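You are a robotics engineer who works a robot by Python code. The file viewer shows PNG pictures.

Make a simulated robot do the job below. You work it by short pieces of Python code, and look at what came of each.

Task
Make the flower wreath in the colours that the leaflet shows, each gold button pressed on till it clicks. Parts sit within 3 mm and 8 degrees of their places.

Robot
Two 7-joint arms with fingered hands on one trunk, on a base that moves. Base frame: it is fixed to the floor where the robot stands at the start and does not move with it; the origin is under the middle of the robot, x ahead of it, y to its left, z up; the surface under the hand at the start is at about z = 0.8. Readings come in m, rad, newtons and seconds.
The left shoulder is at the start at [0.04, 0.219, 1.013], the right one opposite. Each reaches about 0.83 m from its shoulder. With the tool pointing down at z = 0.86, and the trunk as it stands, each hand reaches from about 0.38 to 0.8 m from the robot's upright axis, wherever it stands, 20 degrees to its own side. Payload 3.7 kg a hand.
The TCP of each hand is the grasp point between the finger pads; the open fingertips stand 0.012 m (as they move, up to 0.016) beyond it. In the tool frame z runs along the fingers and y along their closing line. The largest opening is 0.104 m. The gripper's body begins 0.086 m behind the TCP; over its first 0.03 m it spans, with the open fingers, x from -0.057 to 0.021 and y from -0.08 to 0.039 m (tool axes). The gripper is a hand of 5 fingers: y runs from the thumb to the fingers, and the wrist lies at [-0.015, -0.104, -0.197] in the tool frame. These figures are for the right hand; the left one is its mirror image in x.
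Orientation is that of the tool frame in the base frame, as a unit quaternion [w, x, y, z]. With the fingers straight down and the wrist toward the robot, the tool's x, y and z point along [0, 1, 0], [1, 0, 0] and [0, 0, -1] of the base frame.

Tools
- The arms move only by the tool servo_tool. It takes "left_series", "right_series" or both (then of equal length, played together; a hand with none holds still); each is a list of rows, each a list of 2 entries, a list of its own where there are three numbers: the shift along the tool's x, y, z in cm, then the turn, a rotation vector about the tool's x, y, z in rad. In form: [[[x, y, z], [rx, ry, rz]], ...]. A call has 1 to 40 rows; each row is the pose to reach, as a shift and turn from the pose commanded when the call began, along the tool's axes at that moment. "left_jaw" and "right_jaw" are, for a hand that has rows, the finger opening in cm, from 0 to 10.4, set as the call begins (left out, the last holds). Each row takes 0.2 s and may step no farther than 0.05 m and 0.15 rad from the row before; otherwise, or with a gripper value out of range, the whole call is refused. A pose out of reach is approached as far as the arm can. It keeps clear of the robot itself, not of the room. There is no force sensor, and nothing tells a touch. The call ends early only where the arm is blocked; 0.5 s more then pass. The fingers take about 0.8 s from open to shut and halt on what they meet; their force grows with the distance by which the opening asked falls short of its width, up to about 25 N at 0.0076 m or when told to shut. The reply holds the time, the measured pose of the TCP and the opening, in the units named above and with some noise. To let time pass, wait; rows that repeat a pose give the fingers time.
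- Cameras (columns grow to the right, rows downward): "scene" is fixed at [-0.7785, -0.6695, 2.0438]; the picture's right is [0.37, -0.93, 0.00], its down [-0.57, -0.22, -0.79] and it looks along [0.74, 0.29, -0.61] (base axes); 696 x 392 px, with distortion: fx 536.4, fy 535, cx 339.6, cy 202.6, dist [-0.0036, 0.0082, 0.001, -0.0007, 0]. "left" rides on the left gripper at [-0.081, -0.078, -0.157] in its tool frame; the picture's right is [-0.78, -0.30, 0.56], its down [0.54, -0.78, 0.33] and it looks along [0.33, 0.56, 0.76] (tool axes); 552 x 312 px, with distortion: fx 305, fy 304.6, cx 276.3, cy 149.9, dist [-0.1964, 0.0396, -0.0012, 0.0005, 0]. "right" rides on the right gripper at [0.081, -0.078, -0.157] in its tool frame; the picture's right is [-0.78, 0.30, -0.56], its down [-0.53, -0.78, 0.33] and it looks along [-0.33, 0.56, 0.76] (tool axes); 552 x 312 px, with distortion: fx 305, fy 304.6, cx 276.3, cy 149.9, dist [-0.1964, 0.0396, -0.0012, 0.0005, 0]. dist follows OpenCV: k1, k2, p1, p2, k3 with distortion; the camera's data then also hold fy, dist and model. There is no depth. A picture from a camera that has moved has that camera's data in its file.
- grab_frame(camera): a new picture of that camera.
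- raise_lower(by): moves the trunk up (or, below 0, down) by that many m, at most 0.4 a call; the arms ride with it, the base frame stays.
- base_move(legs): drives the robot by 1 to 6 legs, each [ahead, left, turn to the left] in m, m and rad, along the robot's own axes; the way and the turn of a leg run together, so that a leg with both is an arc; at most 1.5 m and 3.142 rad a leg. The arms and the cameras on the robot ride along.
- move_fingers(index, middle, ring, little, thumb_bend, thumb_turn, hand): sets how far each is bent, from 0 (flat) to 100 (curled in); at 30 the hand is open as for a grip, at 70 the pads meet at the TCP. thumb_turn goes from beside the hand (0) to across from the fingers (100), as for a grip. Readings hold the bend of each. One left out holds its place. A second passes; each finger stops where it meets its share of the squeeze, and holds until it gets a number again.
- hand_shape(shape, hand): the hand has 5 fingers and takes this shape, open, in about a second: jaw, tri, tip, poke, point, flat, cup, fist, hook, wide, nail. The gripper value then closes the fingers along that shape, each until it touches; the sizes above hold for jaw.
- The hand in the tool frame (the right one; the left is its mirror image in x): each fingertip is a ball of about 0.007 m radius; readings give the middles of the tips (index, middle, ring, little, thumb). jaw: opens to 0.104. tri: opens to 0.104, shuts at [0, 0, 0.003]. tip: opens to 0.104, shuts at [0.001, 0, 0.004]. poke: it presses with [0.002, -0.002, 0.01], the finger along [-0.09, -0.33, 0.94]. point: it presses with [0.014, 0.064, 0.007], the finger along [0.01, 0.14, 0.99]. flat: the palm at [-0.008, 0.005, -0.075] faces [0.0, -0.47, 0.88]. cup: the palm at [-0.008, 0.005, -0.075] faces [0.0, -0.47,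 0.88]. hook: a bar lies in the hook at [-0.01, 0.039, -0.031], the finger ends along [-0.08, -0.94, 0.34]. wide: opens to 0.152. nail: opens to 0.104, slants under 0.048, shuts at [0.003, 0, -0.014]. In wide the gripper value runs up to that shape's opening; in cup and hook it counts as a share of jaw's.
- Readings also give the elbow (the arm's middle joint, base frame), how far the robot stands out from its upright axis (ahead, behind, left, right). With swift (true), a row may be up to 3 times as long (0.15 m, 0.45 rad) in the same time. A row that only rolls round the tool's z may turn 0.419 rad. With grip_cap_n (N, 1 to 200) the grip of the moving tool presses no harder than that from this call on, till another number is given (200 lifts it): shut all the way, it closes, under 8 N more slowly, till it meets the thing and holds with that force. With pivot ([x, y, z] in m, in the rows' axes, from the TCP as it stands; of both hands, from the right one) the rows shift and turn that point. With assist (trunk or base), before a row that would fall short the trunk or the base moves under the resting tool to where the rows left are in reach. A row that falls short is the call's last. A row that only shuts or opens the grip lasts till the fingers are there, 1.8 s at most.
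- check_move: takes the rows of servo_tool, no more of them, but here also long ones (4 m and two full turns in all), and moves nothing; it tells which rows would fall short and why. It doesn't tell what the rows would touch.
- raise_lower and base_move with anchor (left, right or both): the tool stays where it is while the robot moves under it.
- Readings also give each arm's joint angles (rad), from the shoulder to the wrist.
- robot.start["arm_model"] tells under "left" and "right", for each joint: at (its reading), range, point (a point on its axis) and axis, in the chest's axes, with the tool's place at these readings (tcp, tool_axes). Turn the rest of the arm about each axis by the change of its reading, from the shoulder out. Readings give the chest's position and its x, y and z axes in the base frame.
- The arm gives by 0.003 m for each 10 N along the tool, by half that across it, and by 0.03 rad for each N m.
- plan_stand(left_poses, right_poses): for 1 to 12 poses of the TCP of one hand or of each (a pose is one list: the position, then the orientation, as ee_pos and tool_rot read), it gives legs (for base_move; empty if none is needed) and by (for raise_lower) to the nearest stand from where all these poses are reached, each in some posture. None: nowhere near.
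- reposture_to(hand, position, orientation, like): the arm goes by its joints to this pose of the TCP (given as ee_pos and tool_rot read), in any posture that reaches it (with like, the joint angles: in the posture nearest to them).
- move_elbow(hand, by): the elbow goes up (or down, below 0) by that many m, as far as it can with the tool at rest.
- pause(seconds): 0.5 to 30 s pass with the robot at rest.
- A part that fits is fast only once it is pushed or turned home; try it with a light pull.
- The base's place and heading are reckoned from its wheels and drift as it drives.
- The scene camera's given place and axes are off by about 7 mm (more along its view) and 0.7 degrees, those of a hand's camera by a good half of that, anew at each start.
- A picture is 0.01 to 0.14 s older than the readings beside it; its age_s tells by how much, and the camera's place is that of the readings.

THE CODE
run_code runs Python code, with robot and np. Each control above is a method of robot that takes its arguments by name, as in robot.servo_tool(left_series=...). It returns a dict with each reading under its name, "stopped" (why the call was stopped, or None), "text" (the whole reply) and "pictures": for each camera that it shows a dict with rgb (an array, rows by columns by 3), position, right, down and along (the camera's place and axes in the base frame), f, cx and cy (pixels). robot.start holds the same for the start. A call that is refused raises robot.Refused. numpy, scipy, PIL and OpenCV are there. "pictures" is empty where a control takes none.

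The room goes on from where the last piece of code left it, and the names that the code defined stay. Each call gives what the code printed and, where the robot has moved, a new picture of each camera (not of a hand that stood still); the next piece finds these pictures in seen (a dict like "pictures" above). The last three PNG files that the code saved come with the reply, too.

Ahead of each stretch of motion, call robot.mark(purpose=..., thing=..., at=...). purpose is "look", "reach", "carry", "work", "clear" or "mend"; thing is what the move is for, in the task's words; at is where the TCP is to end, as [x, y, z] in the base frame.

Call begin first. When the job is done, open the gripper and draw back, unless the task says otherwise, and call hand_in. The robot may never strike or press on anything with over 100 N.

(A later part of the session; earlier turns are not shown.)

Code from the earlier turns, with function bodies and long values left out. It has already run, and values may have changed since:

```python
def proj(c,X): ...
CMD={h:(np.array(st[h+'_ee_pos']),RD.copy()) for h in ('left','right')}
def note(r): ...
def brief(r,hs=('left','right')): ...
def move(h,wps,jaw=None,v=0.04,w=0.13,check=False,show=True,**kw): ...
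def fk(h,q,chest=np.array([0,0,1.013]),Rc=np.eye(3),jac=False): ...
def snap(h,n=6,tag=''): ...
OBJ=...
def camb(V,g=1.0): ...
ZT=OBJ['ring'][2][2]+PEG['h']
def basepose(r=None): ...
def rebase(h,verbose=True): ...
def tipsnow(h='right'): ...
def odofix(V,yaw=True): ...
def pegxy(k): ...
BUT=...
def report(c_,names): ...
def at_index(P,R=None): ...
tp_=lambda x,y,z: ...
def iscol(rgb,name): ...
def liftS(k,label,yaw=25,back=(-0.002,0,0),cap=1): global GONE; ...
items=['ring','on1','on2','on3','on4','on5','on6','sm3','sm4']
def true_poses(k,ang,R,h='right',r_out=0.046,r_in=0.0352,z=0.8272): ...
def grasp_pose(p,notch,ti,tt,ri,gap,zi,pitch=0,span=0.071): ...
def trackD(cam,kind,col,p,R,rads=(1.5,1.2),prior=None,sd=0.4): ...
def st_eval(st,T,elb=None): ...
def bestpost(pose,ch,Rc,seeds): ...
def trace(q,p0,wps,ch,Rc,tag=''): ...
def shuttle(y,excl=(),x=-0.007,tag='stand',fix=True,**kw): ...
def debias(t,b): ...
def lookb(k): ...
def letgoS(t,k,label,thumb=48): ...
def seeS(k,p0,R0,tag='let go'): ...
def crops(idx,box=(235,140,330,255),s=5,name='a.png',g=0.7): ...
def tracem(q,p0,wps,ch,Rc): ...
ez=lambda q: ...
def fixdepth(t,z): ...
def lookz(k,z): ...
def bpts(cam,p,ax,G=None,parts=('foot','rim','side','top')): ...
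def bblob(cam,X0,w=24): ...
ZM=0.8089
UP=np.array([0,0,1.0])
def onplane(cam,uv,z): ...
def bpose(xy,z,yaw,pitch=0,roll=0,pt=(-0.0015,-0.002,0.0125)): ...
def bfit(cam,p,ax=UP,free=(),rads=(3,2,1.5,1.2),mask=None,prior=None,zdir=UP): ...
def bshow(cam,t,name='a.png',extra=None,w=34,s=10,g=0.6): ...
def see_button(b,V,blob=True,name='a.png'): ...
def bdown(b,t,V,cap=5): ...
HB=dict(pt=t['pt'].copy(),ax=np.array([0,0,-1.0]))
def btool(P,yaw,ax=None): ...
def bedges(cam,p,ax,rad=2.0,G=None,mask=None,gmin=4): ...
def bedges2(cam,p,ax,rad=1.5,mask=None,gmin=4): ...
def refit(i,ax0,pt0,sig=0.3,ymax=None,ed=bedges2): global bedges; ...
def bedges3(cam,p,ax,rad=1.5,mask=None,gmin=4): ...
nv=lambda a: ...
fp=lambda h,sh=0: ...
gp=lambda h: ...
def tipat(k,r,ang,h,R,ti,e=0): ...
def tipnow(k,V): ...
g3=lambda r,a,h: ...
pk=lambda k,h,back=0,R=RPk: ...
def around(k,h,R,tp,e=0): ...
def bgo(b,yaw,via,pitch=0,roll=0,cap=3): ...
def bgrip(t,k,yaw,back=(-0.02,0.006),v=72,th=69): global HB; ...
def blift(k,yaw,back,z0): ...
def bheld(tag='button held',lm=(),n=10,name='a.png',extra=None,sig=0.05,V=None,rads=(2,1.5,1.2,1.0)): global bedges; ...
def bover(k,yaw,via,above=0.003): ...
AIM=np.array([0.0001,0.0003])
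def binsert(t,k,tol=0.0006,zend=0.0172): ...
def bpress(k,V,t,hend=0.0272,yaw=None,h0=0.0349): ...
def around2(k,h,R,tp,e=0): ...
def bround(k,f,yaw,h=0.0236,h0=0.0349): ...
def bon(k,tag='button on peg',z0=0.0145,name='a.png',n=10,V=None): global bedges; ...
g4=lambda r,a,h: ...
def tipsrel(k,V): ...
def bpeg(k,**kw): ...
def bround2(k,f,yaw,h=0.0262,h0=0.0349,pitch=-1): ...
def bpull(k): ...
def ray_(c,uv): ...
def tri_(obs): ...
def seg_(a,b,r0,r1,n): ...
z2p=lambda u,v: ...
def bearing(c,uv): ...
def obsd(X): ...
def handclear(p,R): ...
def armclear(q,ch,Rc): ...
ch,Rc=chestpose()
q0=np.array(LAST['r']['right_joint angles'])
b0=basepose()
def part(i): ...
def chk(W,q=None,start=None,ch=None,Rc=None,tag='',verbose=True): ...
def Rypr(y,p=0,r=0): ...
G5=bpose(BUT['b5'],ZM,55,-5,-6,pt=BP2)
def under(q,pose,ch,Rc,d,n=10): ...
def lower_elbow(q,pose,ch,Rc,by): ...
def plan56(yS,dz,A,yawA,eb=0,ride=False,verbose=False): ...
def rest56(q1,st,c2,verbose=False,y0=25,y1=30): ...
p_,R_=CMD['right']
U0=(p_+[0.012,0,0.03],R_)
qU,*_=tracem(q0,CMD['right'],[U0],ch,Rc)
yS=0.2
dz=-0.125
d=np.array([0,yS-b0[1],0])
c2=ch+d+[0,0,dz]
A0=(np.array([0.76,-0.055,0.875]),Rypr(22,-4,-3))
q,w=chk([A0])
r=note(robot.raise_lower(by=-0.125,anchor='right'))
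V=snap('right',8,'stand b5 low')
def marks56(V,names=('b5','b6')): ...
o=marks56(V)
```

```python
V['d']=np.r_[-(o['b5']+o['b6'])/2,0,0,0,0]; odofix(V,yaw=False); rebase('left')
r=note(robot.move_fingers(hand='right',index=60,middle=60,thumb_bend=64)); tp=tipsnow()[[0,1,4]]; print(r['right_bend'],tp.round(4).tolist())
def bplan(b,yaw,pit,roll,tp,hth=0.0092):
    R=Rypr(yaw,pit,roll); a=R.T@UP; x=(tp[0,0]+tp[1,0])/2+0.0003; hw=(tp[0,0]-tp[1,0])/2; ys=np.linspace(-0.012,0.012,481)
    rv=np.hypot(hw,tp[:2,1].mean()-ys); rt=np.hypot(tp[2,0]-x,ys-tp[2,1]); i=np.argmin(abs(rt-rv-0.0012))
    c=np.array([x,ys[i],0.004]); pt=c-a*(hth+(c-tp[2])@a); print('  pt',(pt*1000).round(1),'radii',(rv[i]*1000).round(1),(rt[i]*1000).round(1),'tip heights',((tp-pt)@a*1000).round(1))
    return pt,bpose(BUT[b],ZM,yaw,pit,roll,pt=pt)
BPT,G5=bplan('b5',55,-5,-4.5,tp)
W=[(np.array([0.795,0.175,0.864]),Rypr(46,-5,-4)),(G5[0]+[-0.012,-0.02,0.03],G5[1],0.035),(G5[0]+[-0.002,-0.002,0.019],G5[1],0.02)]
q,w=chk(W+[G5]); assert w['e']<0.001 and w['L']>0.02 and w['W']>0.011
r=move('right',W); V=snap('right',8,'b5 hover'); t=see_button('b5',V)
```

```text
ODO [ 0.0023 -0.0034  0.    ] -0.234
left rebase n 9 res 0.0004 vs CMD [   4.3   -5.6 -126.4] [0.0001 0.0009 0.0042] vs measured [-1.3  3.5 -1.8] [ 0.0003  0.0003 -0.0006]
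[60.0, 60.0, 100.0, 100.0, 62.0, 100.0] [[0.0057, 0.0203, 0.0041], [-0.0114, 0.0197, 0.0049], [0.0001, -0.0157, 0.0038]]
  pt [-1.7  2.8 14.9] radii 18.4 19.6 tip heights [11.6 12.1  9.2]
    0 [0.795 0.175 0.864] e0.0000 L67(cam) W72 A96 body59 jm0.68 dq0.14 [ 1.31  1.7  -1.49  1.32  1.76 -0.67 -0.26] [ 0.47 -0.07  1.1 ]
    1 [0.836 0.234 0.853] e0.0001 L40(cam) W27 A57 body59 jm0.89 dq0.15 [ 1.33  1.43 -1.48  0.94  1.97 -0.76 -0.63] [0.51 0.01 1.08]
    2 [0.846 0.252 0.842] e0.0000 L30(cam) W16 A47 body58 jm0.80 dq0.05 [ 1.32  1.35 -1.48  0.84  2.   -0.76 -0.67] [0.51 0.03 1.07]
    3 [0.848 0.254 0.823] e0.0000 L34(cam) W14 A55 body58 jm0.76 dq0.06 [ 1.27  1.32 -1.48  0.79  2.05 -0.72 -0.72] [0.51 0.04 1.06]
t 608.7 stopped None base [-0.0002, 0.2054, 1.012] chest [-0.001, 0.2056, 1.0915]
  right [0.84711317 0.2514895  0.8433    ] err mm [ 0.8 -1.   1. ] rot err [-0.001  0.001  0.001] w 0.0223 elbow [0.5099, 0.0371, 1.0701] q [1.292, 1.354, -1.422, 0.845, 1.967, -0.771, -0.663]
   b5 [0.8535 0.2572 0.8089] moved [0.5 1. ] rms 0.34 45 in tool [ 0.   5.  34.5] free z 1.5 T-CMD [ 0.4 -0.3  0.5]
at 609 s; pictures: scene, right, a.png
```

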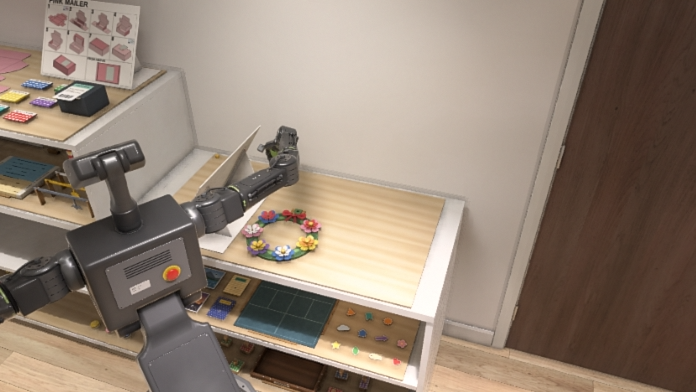

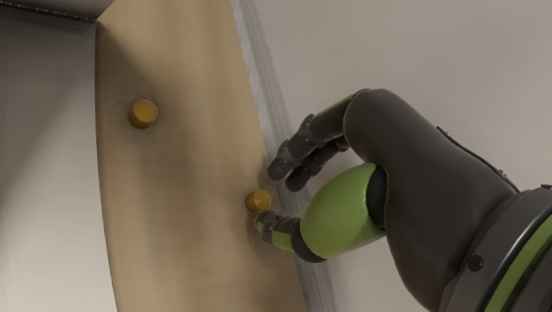

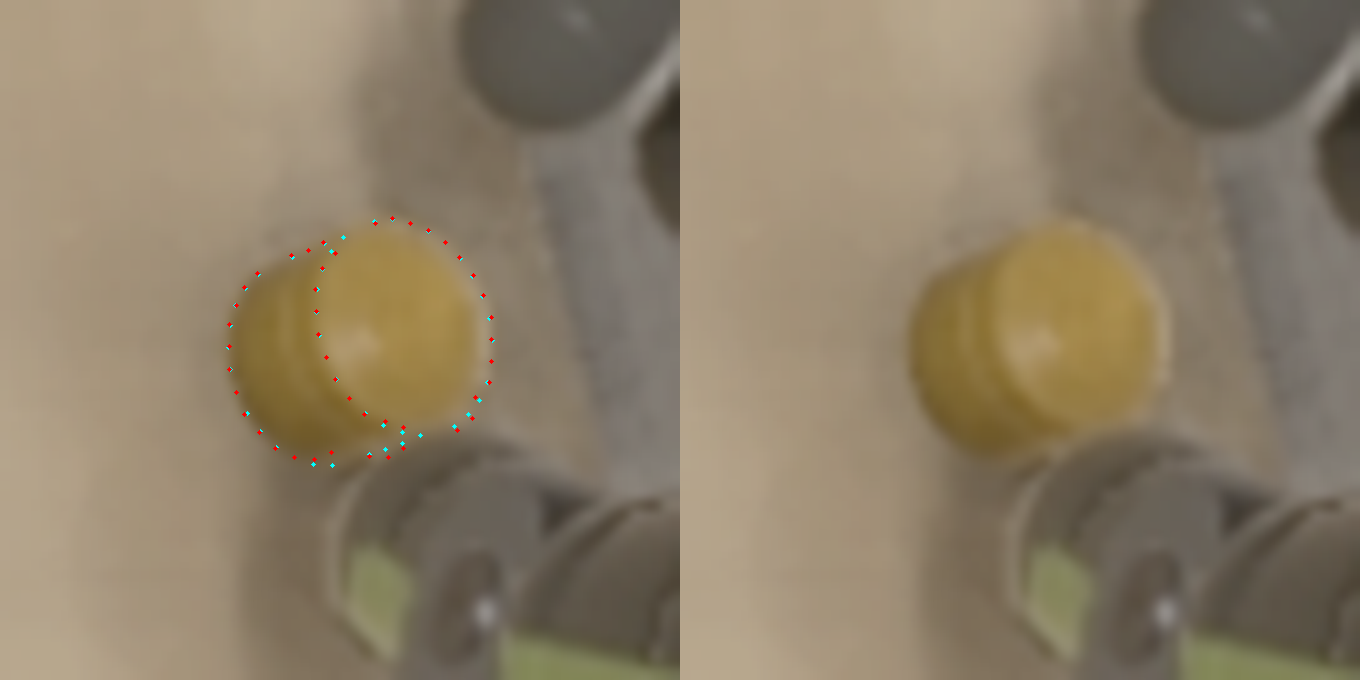

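```python
def bdown2(b,t,V,yaw,pit,roll,hth=0.009,cap=5):
    global BPT
    tp=tipsnow()[[0,1,4]]; BPT,G=bplan(b,yaw,pit,roll,tp,hth); p_,R_=CMD['right']; pt,Rt=t['tool']; dR=Rt@R_.T
    tg=t['p']-dR@G[1]@BPT-(pt-p_); W=[(tg+[0,0,0.006],G[1],0.008),(tg,G[1])]; q,w=chk(W); assert w['e']<0.001 and w['L']>0.011 and w['W']>0.009
    r=move('right',W,grip_cap_n=cap,show=False); V=snap('right',8,b+' low'); V['tips']=tipsnow()[[0,1,4]]; t=see_button(b,V,blob=False)
    a=t['tool'][1].T@UP; d=V['tips']-t['pt']; hz=d@a; print('  tips r',(np.linalg.norm(d-hz[:,None]*a,axis=1)*1000).round(1),'h',(hz*1000).round(1)); return V,t
V,t=bdown2('b5',t,V,55,-3.5,-4)
```

```text
pt [-1.5  2.6 13.9] radii 18.4 19.6 tip heights [ 9.1 11.   9. ]
    0 [0.849 0.256 0.828] e0.0000 L30(cam) W12 A47 body58 jm0.72 dq0.04 [ 1.27  1.3  -1.42  0.76  2.   -0.78 -0.7 ] [0.52 0.05 1.06]
    1 [0.849 0.256 0.822] e0.0000 L33(cam) W12 A51 body58 jm0.71 dq0.02 [ 1.25  1.29 -1.42  0.75  2.01 -0.77 -0.71] [0.52 0.05 1.06]
   b5 [0.853  0.2566 0.8089] moved [-0.6 -0.5] rms 0.4 42 in tool [-1.1  2.5 13.2] free z -1.5 T-CMD [ 0.3 -0.9 -0.2]
  tips r [18.8 19.4 17.8] h [ 9.5 10.6  8.6]
at 610 s; pictures: scene, right, a.png
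```

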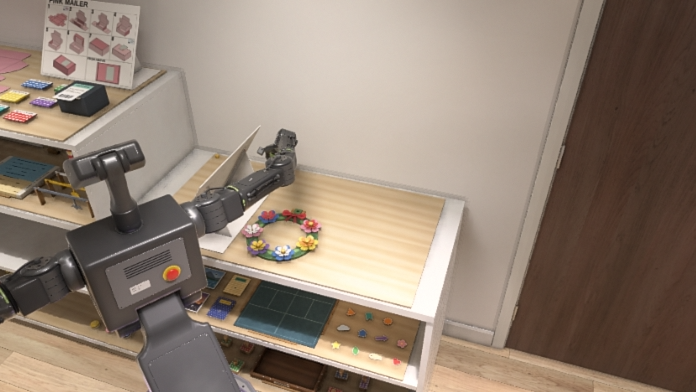

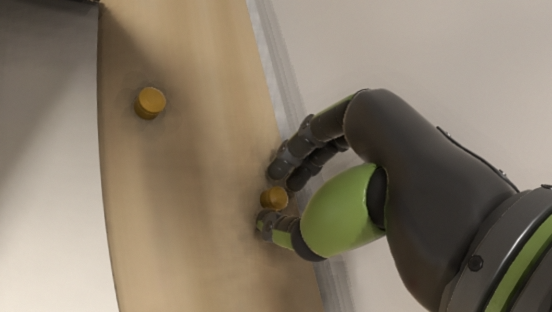

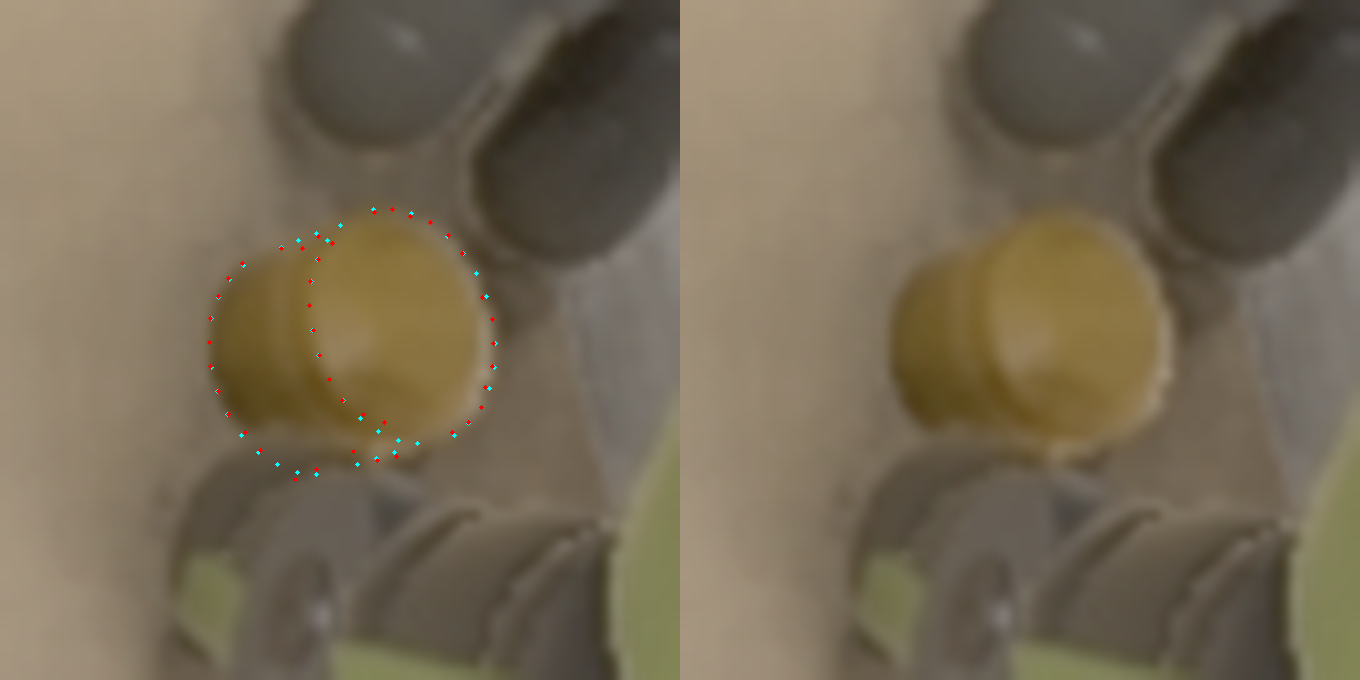

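```python
def bgrip2(t,k,yaw,back,v=66,th=71,up_=0.04):
    global HB
    HB=dict(pt=t['pt'].copy(),ax=t['tool'][1].T@UP)
    r=note(robot.move_fingers(hand='right',index=v,middle=v,thumb_bend=th)); V,t=bheld('grip',rads=(3,2,1.5,1.2,1.0),name='b.png'); print('   ',V['tips'].round(4).tolist())
    if t is None: return V,t
    d=V['tips']-t['pt']; rr=np.linalg.norm(d-(d@t['axt'])[:,None]*t['axt'],axis=1); t['shut']=rr[2]+rr[:2].mean()<=0.0305
    return V,t
V,t=bgrip2(t,0,25,None); print(t['shut']); crops([V['id']-1,V['id']],box=(248,172,298,222),s=12,name='a.png',g=0.6)
```

```text
in tool [ 0.7   5.62 13.11] axis [-0.066  0.136 -0.989] world [0.039 0.065] rms 0.17 17 | tips r [13.3 14.8 14.1] h [ 8.4 11.2  7.4] [61.0, 63.0, 100.0, 100.0, 70.0, 100.0] t 611.0
    [[0.007, 0.0181, 0.0059], [-0.0115, 0.0163, 0.0041], [0.0015, -0.0072, 0.0038]]
True
at 611 s; pictures: scene, right, b.png, a.png
```

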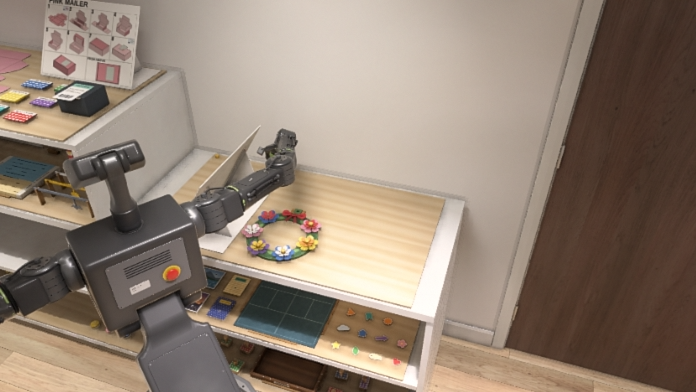

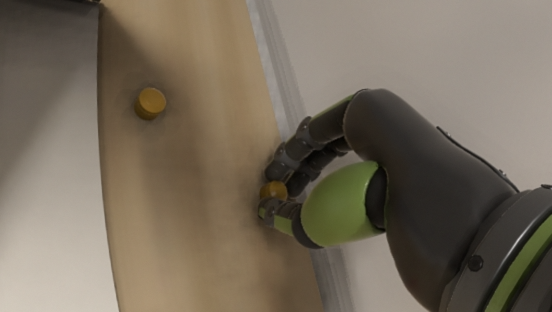

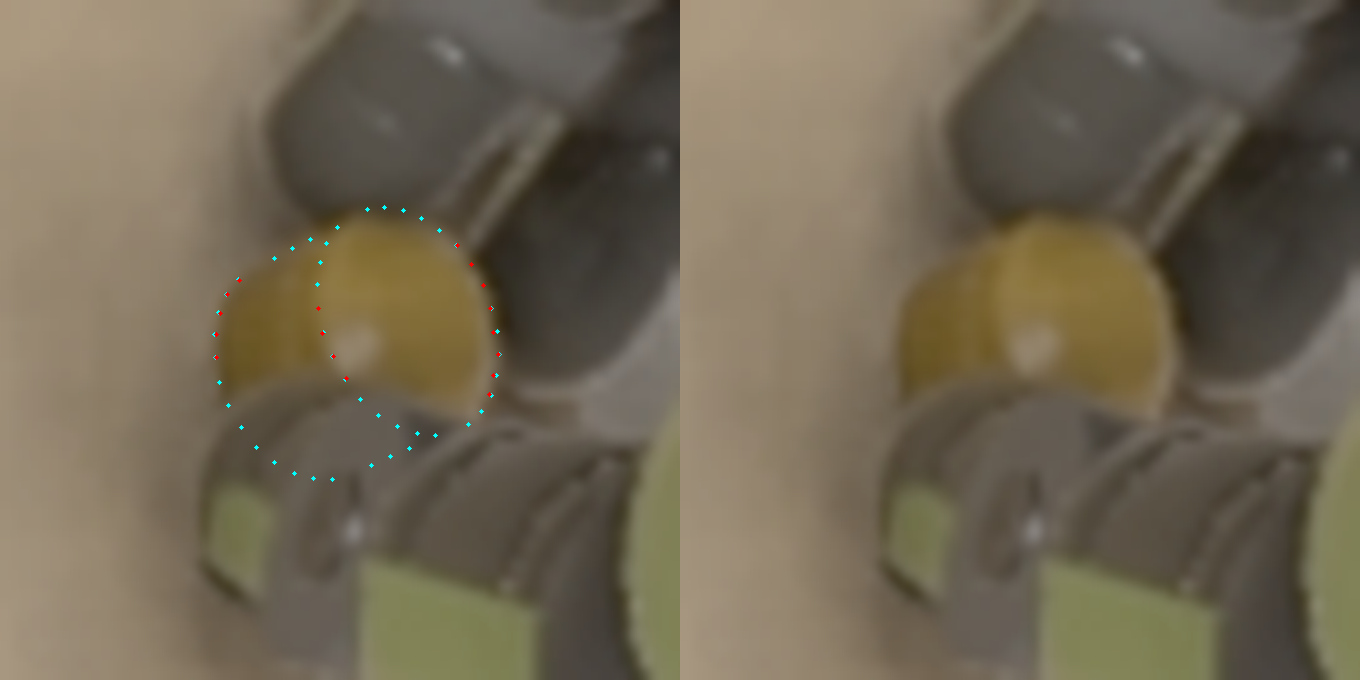

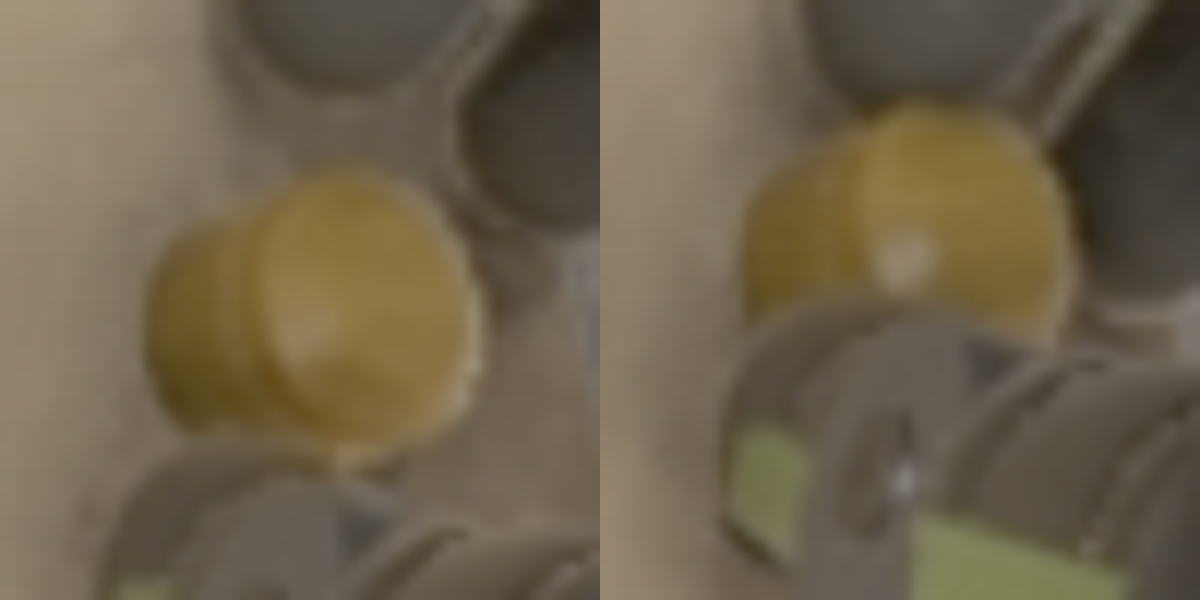

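```python
HB.update(pt=t['pt'],ax=t['axt']); z0=V['tips'][:,2]@[0.25,0.25,0.5]; p_,R_=CMD['right']
robot.mark(purpose='carry',thing='gold button',at=btool(np.r_[pegxy(0)[:2],ZT+0.003],25)[0].tolist())
W=[(p_+[0,0,0.004],R_),(p_+[-0.003,-0.004,0.013],R_),(p_+[-0.014,-0.022,0.025],R_,0.025),(np.array([0.79,0.175,0.864]),Rypr(45,-5,-4))]
q,w=chk(W); assert w['e']<0.001 and w['L']>0.018
r=move('right',W,show=False); tp=tipsnow()[[0,1,4]]; HB['pt'][2]+=0.4*(tp[:,2]@[0.25,0.25,0.5]-z0)
V,t=bheld(rads=(2,1.5,1.2,1.0),sig=0.03); print(V['tips'].round(4).tolist()); crops([V['id']-2,V['id']-1,V['id']],box=(248,172,298,222),s=9,name='b.png',g=0.6)
```

```text
0 [0.849 0.256 0.826] e0.0000 L31(cam) W12 A49 body58 jm0.72 dq0.01 [ 1.26  1.29 -1.42  0.75  2.   -0.78 -0.71] [0.52 0.05 1.06]
    1 [0.846 0.252 0.835] e0.0000 L30(cam) W15 A47 body58 jm0.76 dq0.04 [ 1.28  1.32 -1.42  0.8   1.98 -0.79 -0.68] [0.51 0.04 1.07]
    2 [0.835 0.234 0.847] e0.0000 L39(cam) W27 A56 body58 jm0.88 dq0.12 [ 1.29  1.42 -1.43  0.92  1.95 -0.79 -0.63] [0.51 0.01 1.08]
    3 [0.79  0.175 0.864] e0.0000 L42(cam) W39 A65 body59 jm0.84 dq0.13 [ 1.26  1.72 -1.46  1.36  1.73 -0.66 -0.21] [ 0.46 -0.07  1.1 ]
  in tool [ 0.51  6.14 12.98] axis [-0.058  0.138 -0.989] world [0.028 0.045] rms 0.3 12 | tips r [12.8 14.6 13.8] h [8.9 9.5 8.5] [59.0, 62.0, 100.0, 100.0, 72.0, 100.0] t 612.6
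[[0.0053, 0.0189, 0.0055], [-0.0117, 0.016, 0.0054], [-0.0003, -0.0064, 0.0027]]
at 613 s; pictures: scene, right, a.png, b.png
```

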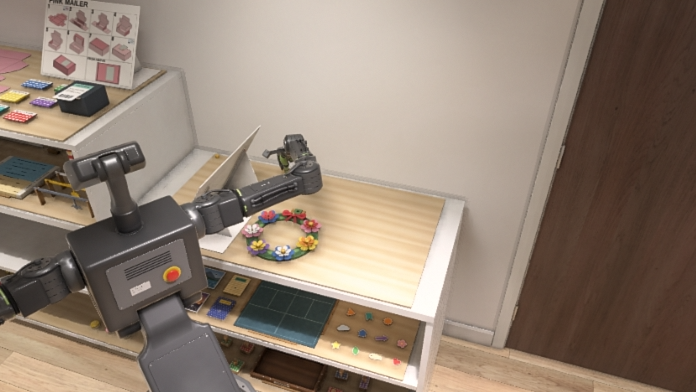

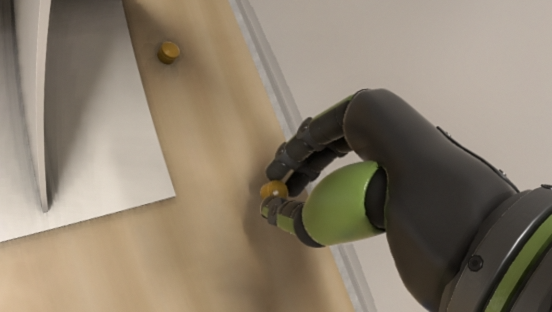

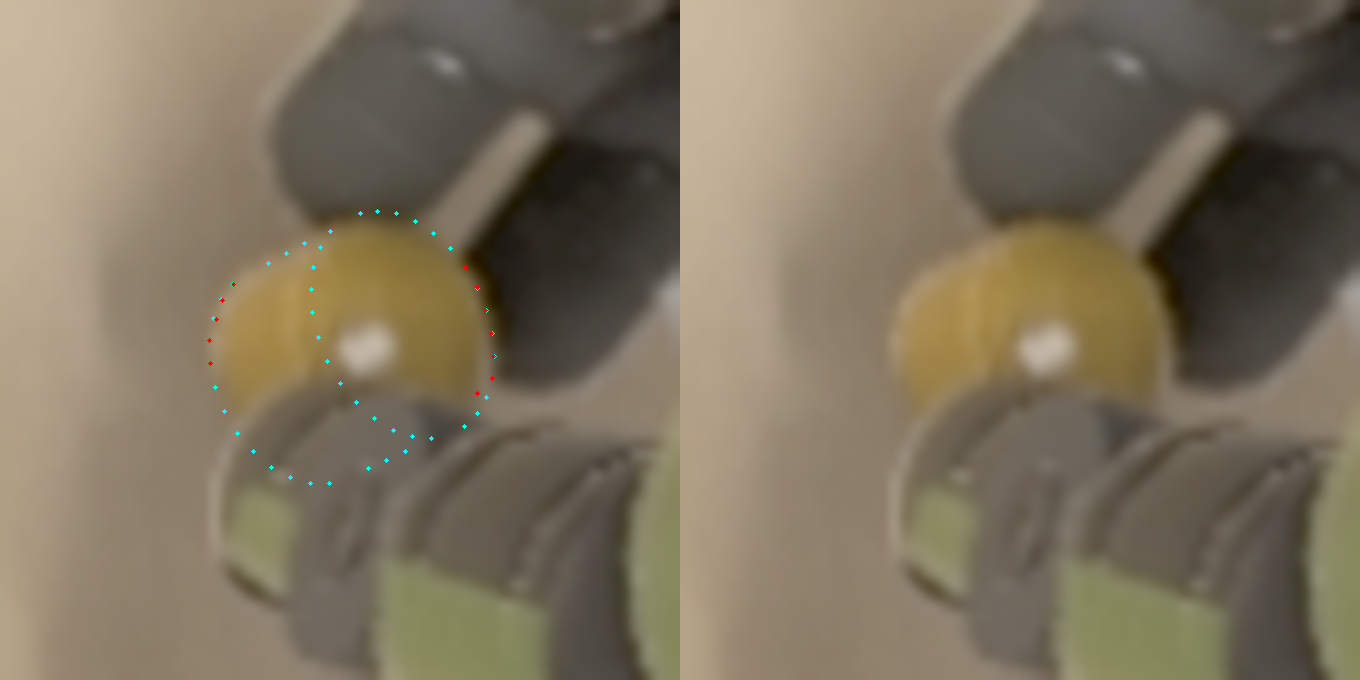

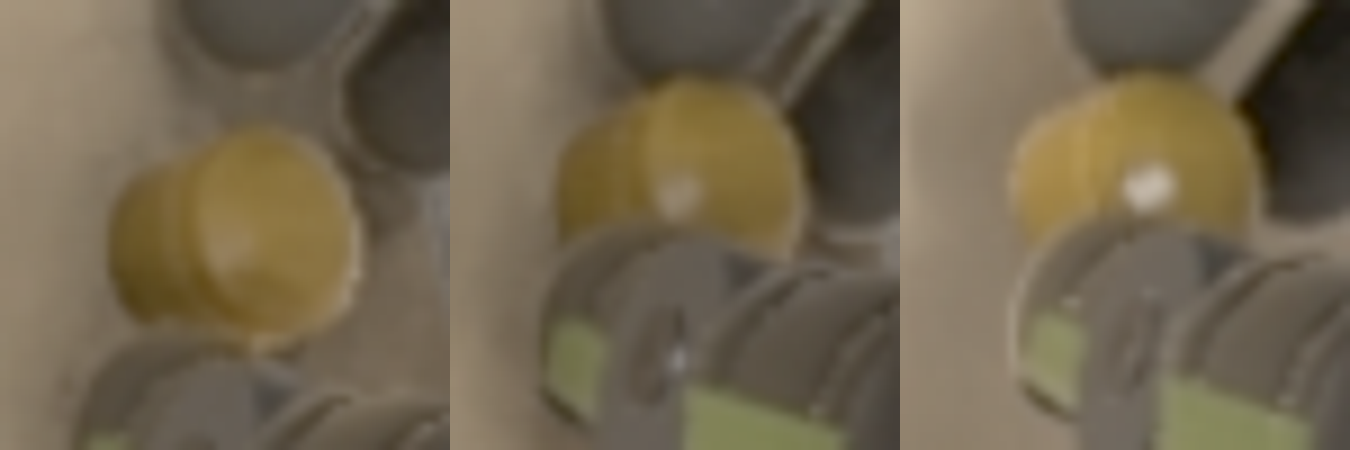

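```python
HB.update(pt=np.array([0.0005,0.0061,0.0130]),ax=nv(np.array([-0.06,0.13,-0.989])))
for yaw in (10,20,30):
    tg=btool(np.r_[pegxy(0)[:2],ZT+0.003],yaw); print(yaw); chk([(tg[0]+[0.035,0.02,0.028],tg[1]),tg,(tg[0]-[0,0,0.012],tg[1])])
print([k for k in OBJ]); print(OBJ.get('bow'), OBJ.get('on0'))
```

```text
10
    0 [0.61  0.063 0.881] e0.0000 L67(cam) W95 A97 body59 jm0.20 dq0.17 [ 1.3   2.36 -1.58  2.3   0.83 -0.87  1.13] [ 0.3  -0.18  1.14]
    1 [0.575 0.043 0.853] e0.0000 L96(cam) W282 A97 body59 jm0.09 dq0.06 [ 1.35  2.47 -1.75  2.38  0.67 -0.8   1.17] [ 0.27 -0.19  1.14]
    2 [0.575 0.043 0.841] e0.0000 L118(cam) W306 A97 body59 jm0.11 dq0.06 [ 1.38  2.46 -1.81  2.37  0.62 -0.8   1.19] [ 0.27 -0.19  1.13]
20
    0 [0.61  0.062 0.881] e0.0000 L69(cam) W95 A97 body59 jm0.16 dq0.13 [ 1.29  2.41 -1.6   2.25  0.96 -0.68  0.86] [ 0.29 -0.18  1.15]
    1 [0.575 0.042 0.853] e0.0000 L116(cam) W282 A97 body59 jm0.05 dq0.05 [ 1.35  2.52 -1.76  2.32  0.83 -0.62  0.88] [ 0.25 -0.19  1.14]
    2 [0.575 0.042 0.841] e0.0000 L136(cam) W306 A97 body59 jm0.06 dq0.05 [ 1.38  2.51 -1.81  2.31  0.77 -0.62  0.89] [ 0.25 -0.19  1.13]
30
    0 [0.61  0.061 0.881] e0.0000 L70(cam) W94 A97 body59 jm0.14 dq0.09 [ 1.24  2.43 -1.6   2.18  1.21 -0.51  0.5 ] [ 0.28 -0.18  1.16]
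    1 [0.575 0.041 0.853] e0.0000 L139(cam) W281 A97 body59 jm0.04 dq0.05 [ 1.3   2.53 -1.75  2.25  1.09 -0.44  0.51] [ 0.25 -0.19  1.15]
    2 [0.575 0.041 0.841] e0.0000 L157(cam) W305 A97 body59 jm0.05 dq0.06 [ 1.34  2.52 -1.8   2.24  1.04 -0.45  0.52] [ 0.25 -0.19  1.14]
['ring', 'purple', 'blueB', 'blueA', 'pinkA', 'pinkB', 'yelL', 'yelS', 'whA', 'redA', 'redB', 'org', 'whB', 'on3', 'on4', 'bow', 'on2', 'on0', 'on6', 'on1', 'on5', 'sm3', 'sm4', 'sm6', 'sm1', 'sm2', 'sm5']
['B', 'red', array([ 0.53040402, -0.40478883,  0.82      , -1.44230052])] ['B', 'red', array([0.58277418, 0.04431795, 0.82974896, 0.04537856])]
at 613 s; pictures: none, as the robot has not moved
```

```python
def bover2(k,yaw,via,above=0.003):
    tg=btool(np.r_[pegxy(k)[:2],ZT+above],yaw); p_,R_=CMD['right']; d=(tg[0]-(via[-1][0] if via else p_))*[1,1,0]; d/=np.linalg.norm(d)
    W=list(via)+[(tg[0]-d*0.04+[0,0,0.028],tg[1],0.045),(tg[0]-d*0.003+[0,0,0.010],tg[1],0.025),(tg[0],tg[1],0.008)]
    q,w=chk(W+[(tg[0]-[0,0,0.015],tg[1])])
    if w['e']>0.001 or w['L']<0.015 or w['A']<0.015: print('NOT MOVED'); return None,None
    r=move('right',W); return bpeg(k)
items0=items; items=items0+['on0']
V,t=bover2(0,8,[(np.array([0.735,0.125,0.872]),Rypr(32,-7,-3.5))])
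```

```text
0 [0.735 0.125 0.872] e0.0000 L69(cam) W93 A97 body59 jm0.58 dq0.15 [ 1.2   1.99 -1.48  1.73  1.35 -0.58  0.38] [ 0.41 -0.12  1.13]
    1 [0.61  0.062 0.881] e0.0000 L81(cam) W161 A97 body59 jm0.21 dq0.17 [ 1.3   2.35 -1.58  2.3   0.81 -0.9   1.17] [ 0.3  -0.18  1.14]
    2 [0.577 0.045 0.863] e0.0000 L95(cam) W287 A97 body59 jm0.10 dq0.06 [ 1.33  2.46 -1.7   2.39  0.7  -0.85  1.2 ] [ 0.27 -0.19  1.14]
    3 [0.575 0.044 0.853] e0.0000 L109(cam) W305 A97 body59 jm0.10 dq0.02 [ 1.35  2.46 -1.75  2.39  0.65 -0.84  1.22] [ 0.27 -0.19  1.14]
    4 [0.575 0.044 0.838] e0.0000 L115(cam) W306 A97 body59 jm0.12 dq0.07 [ 1.38  2.45 -1.82  2.37  0.59 -0.84  1.24] [ 0.27 -0.19  1.13]
t 615.6 stopped None base [-0.0002, 0.2054, 1.012] chest [-0.0033, 0.2023, 1.0907]
  right [0.57395939 0.04280231 0.8527    ] err mm [-0.6 -0.9 -0.8] rot err [-0.002 -0.003  0.001] w 0.0107 elbow [0.2627, -0.1847, 1.1252] q [1.41, 2.468, -1.772, 2.384, 0.661, -0.873, 1.171]
  landmarks [('ring', 44), ('on1', 68), ('on2', 23), ('on6', 34), ('sm6', 46), ('sm1', 115), ('sm2', 33), ('on0', 55)] rms 0.34 d [-1.7  0.5  0.4 -1.1  0.9 -1.5]
  in tool [ 0.45  6.26 13.01] axis [-0.033  0.126 -0.991] world [-0.008  0.028] rms 0.3 14 | tips r [13.3 14.9 13.2] h [8.5 9.1 8.4] [59.0, 62.0, 100.0, 100.0, 72.0, 100.0] t 615.6
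  foot-peg [-1.01 -0.03 23.  ] rigid [-1.17  0.   22.99] tool-CMD [-1.18  0.04 -0.61]
at 616 s; pictures: scene, right, a.png
```

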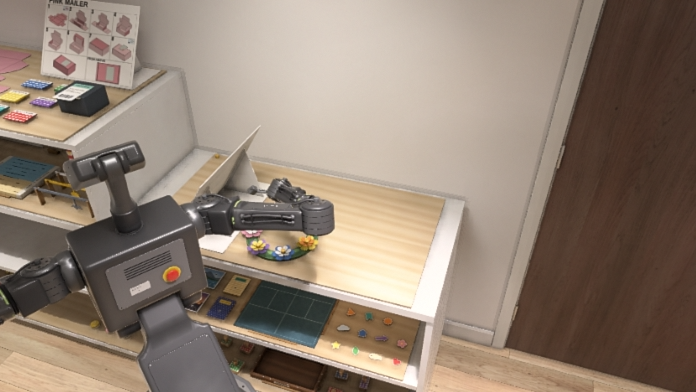

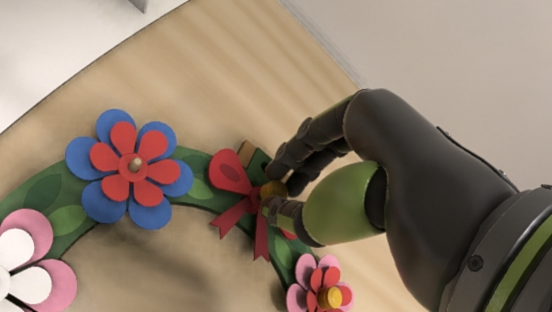

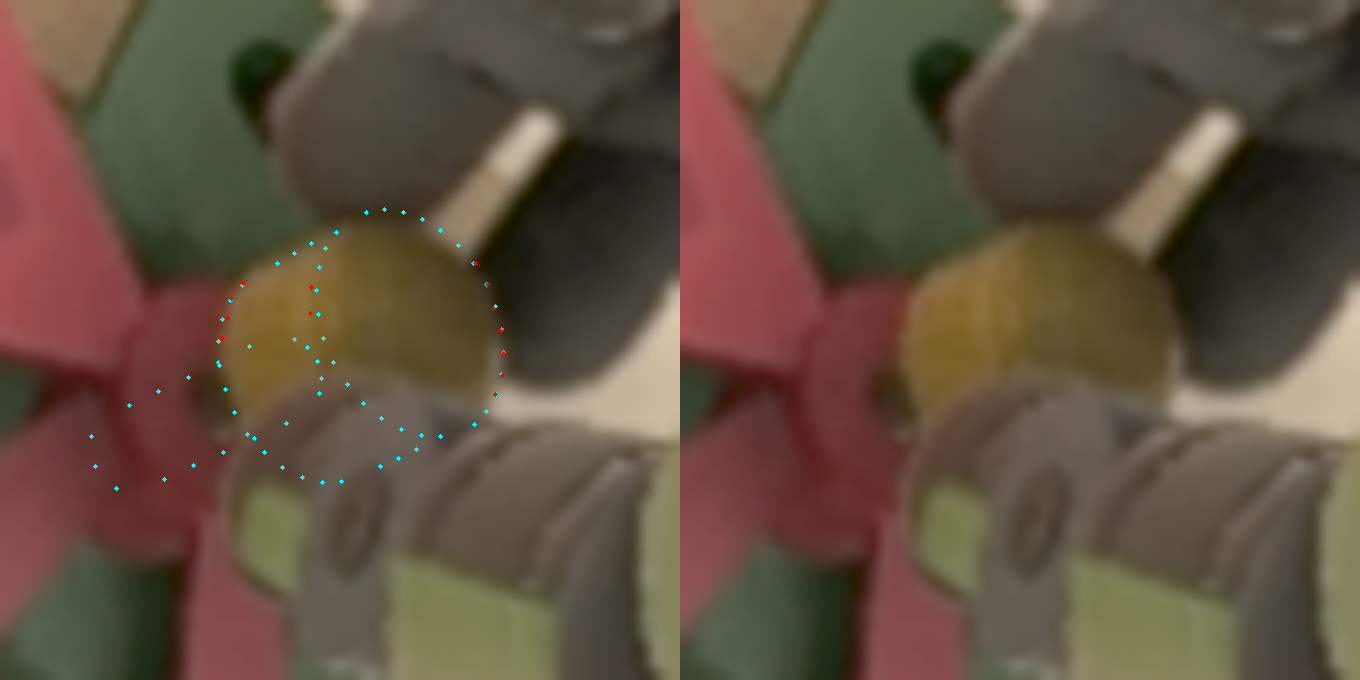

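```python
HB.update(pt=np.array([0.00047,0.0062,0.0130]),ax=nv(np.array([-0.05,0.128,-0.989])))
V,t=binsert(t,0)
```

```text
landmarks [('ring', 46), ('on1', 69), ('on2', 21), ('on6', 34), ('sm6', 45), ('sm1', 114), ('sm2', 31), ('on0', 53)] rms 0.35 d [-0.7  0.2  0.2 -1.   1.  -1.8]
  in tool [ 0.51  6.34 12.99] axis [-0.055  0.136 -0.989] world [0.006 0.008] rms 0.35 13 | tips r [12.3 14.7 14.1] h [9.  8.9 8.8] [59.0, 62.0, 100.0, 100.0, 72.0, 100.0] t 616.2
  foot-peg [ 0.46  1.25 21.61] rigid [ 0.32  1.19 21.59] tool-CMD [-0.43  1.07 -0.32]
  landmarks [('ring', 47), ('on1', 69), ('on2', 20), ('on6', 35), ('sm6', 45), ('sm1', 114), ('sm2', 31), ('on0', 52)] rms 0.35 d [-0.6  0.3  0.2 -1.1  1.  -2.1]
  in tool [ 0.48  6.32 13.  ] axis [-0.045  0.133 -0.99 ] world [0.001 0.018] rms 0.37 15 | tips r [12.3 14.8 14.2] h [8.5 9.2 8.3] [59.0, 62.0, 100.0, 100.0, 72.0, 100.0] t 616.6
  foot-peg [ 0.6   0.9  21.38] rigid [ 0.48  0.88 21.36] tool-CMD [-0.15  1.25 -0.25]
  landmarks [('ring', 44), ('on1', 68), ('on2', 21), ('on6', 32), ('sm6', 45), ('sm1', 113), ('sm2', 33), ('on0', 49)] rms 0.34 d [-1.3  0.8 -0.5 -1.2  0.6 -1.6]
  in tool [ 0.49  6.29 13.  ] axis [-0.051  0.128 -0.99 ] world [-0.004  0.011] rms 0.18 12 | tips r [12.1 15.1 14.1] h [8.9 9.8 8.9] [59.0, 62.0, 100.0, 100.0, 72.0, 100.0] t 617.4
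  foot-peg [ 0.01  0.63 17.22] rigid [-0.08  0.6  17.21] tool-CMD [-0.54  1.23 -0.25]
ENTERED
at 617 s; pictures: scene, right, a.png
```

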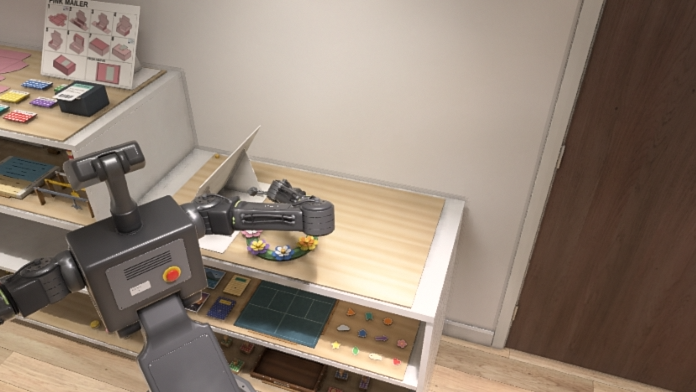

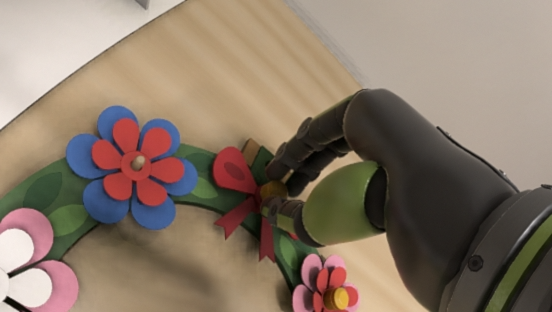

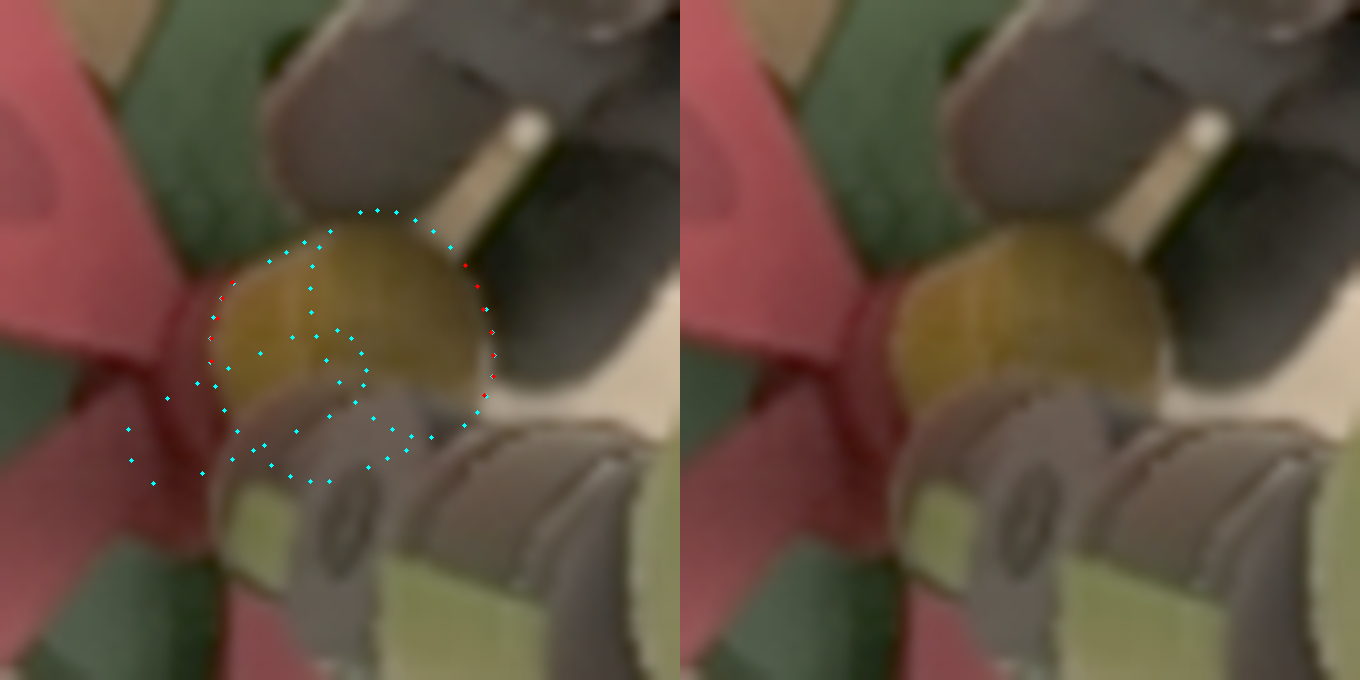

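```python
r=note(robot.move_fingers(hand='right',index=59,middle=59,thumb_bend=66)); print(r['right_bend'],tipsnow()[[0,1,4]].round(4).tolist())
V,t=bon(0,z0=0.0150); report(camb(V),['on0'])
```

```text
[56.0, 58.0, 100.0, 100.0, 66.0, 100.0] [[0.0055, 0.0235, 0.005], [-0.0125, 0.022, 0.0048], [-0.0, -0.0148, 0.0033]]
  button on 0 [ 0.13  0.56 14.44] rms 0.39 36 tips r [17.2 19.1 22. ] z [26.9 27.9 23.9] tool-CMD [-0.3  1.  -0.5]
  on0 [ 1.1 -0.1 12. ] ang 3.5 was 2.6 rms 0.44 52
at 618 s; pictures: scene, right, a.png
```

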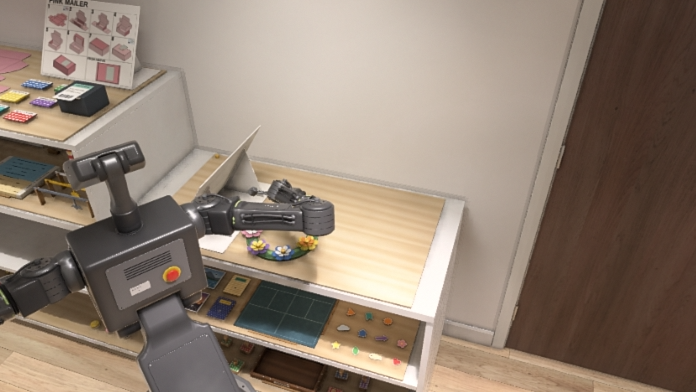

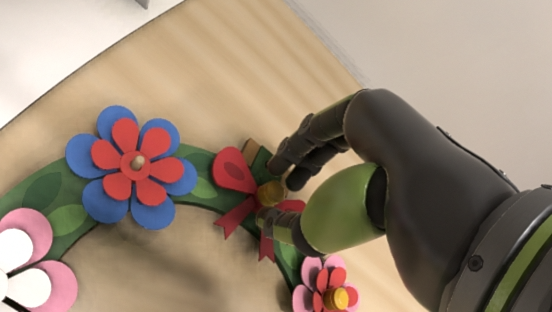

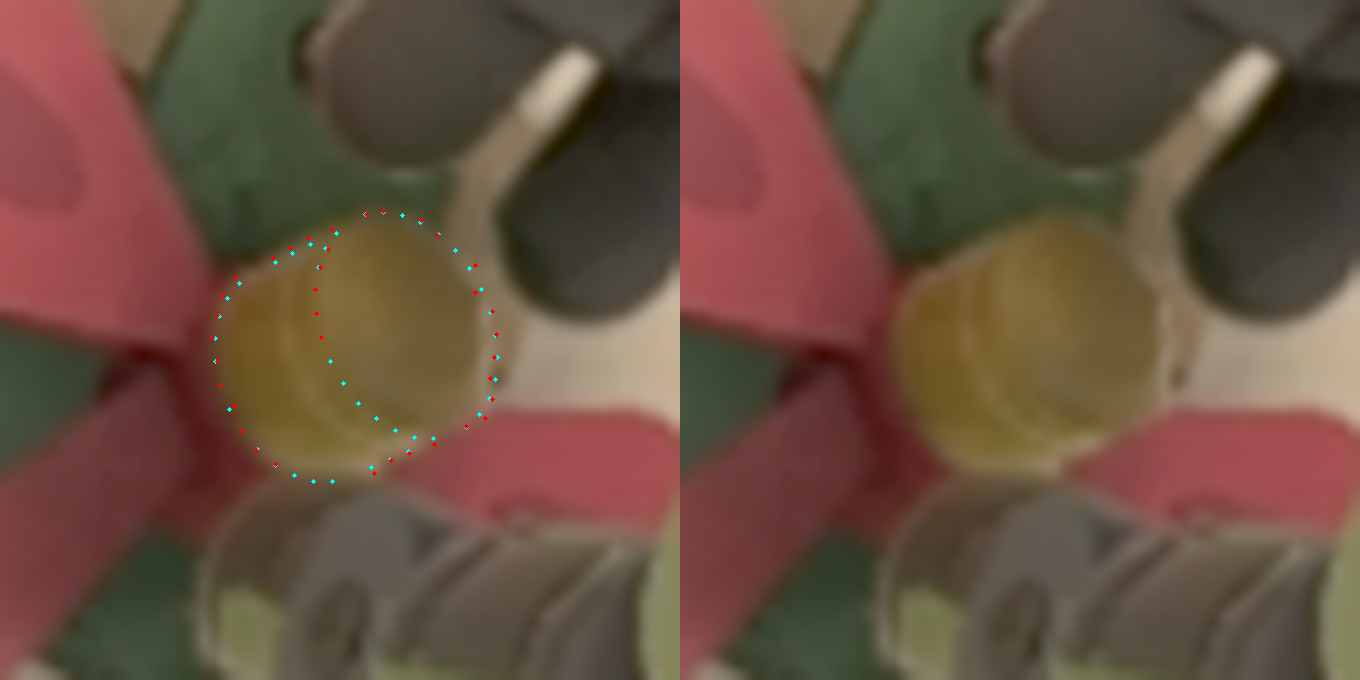

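```python
def bpress2(k,V,t,R,hend=0.0265,h0=0.0349):
    p,R0=CMD['right']; pt,Rt=t['tool']; e_=(pt-p)*[1,1,0]; ti=V['tips'][0]; P=pegxy(k)+np.r_[AIM,0]; yb=R[:,1]*[1,1,0]
    f=lambda h,fw=0.0006:(P+[0,0,h]+yb*fw-R@ti-e_,R)
    robot.mark(purpose='work',thing='gold button',at=f(h0-0.002)[0].tolist())
    zc=f(h0+0.003)[0][2]; W=[(np.r_[p[:2],zc-0.002],R0),(np.r_[(p[:2]+f(0)[0][:2])/2,zc+0.002],R),f(h0+0.002),f(h0-0.001),f(h0-0.004),f(hend)]
    q,w=chk(W,verbose=False); print({k_:round(float(v),3) for k_,v in w.items()}); assert w['e']<0.001 and w['L']>0.012
    r=move('right',W,grip_cap_n=200,show=False); print('  ',r['right_bend'],r['right_fingertips'][0],r['stopped'])
    V,t=bon(k,'pressing',z0=0.0138); return V,t,f
V,t,fpr=bpress2(0,V,t,Rypr(8,1,-1)); report(camb(V),['on0'])
```

```text
{'e': 0.0, 'L': 0.108, 'W': 0.306, 'A': 0.101, 'body': 0.059, 'jm': 0.101, 'q4': 2.308}
   [60.0, 59.0, 100.0, 100.0, 66.0, 100.0] [0.0065, 0.0203, 0.0042] None
  button on 0 [ 0.09  0.3  13.18] rms 0.48 21 tips r [ 2.6 16.2 36.9] z [33.  32.9 34.5] tool-CMD [-0.2  1.6  5.6]
  on0 [ 1.1 -0.  12. ] ang 3.4 was 2.6 rms 0.41 61
at 620 s; pictures: scene, right, a.png
```

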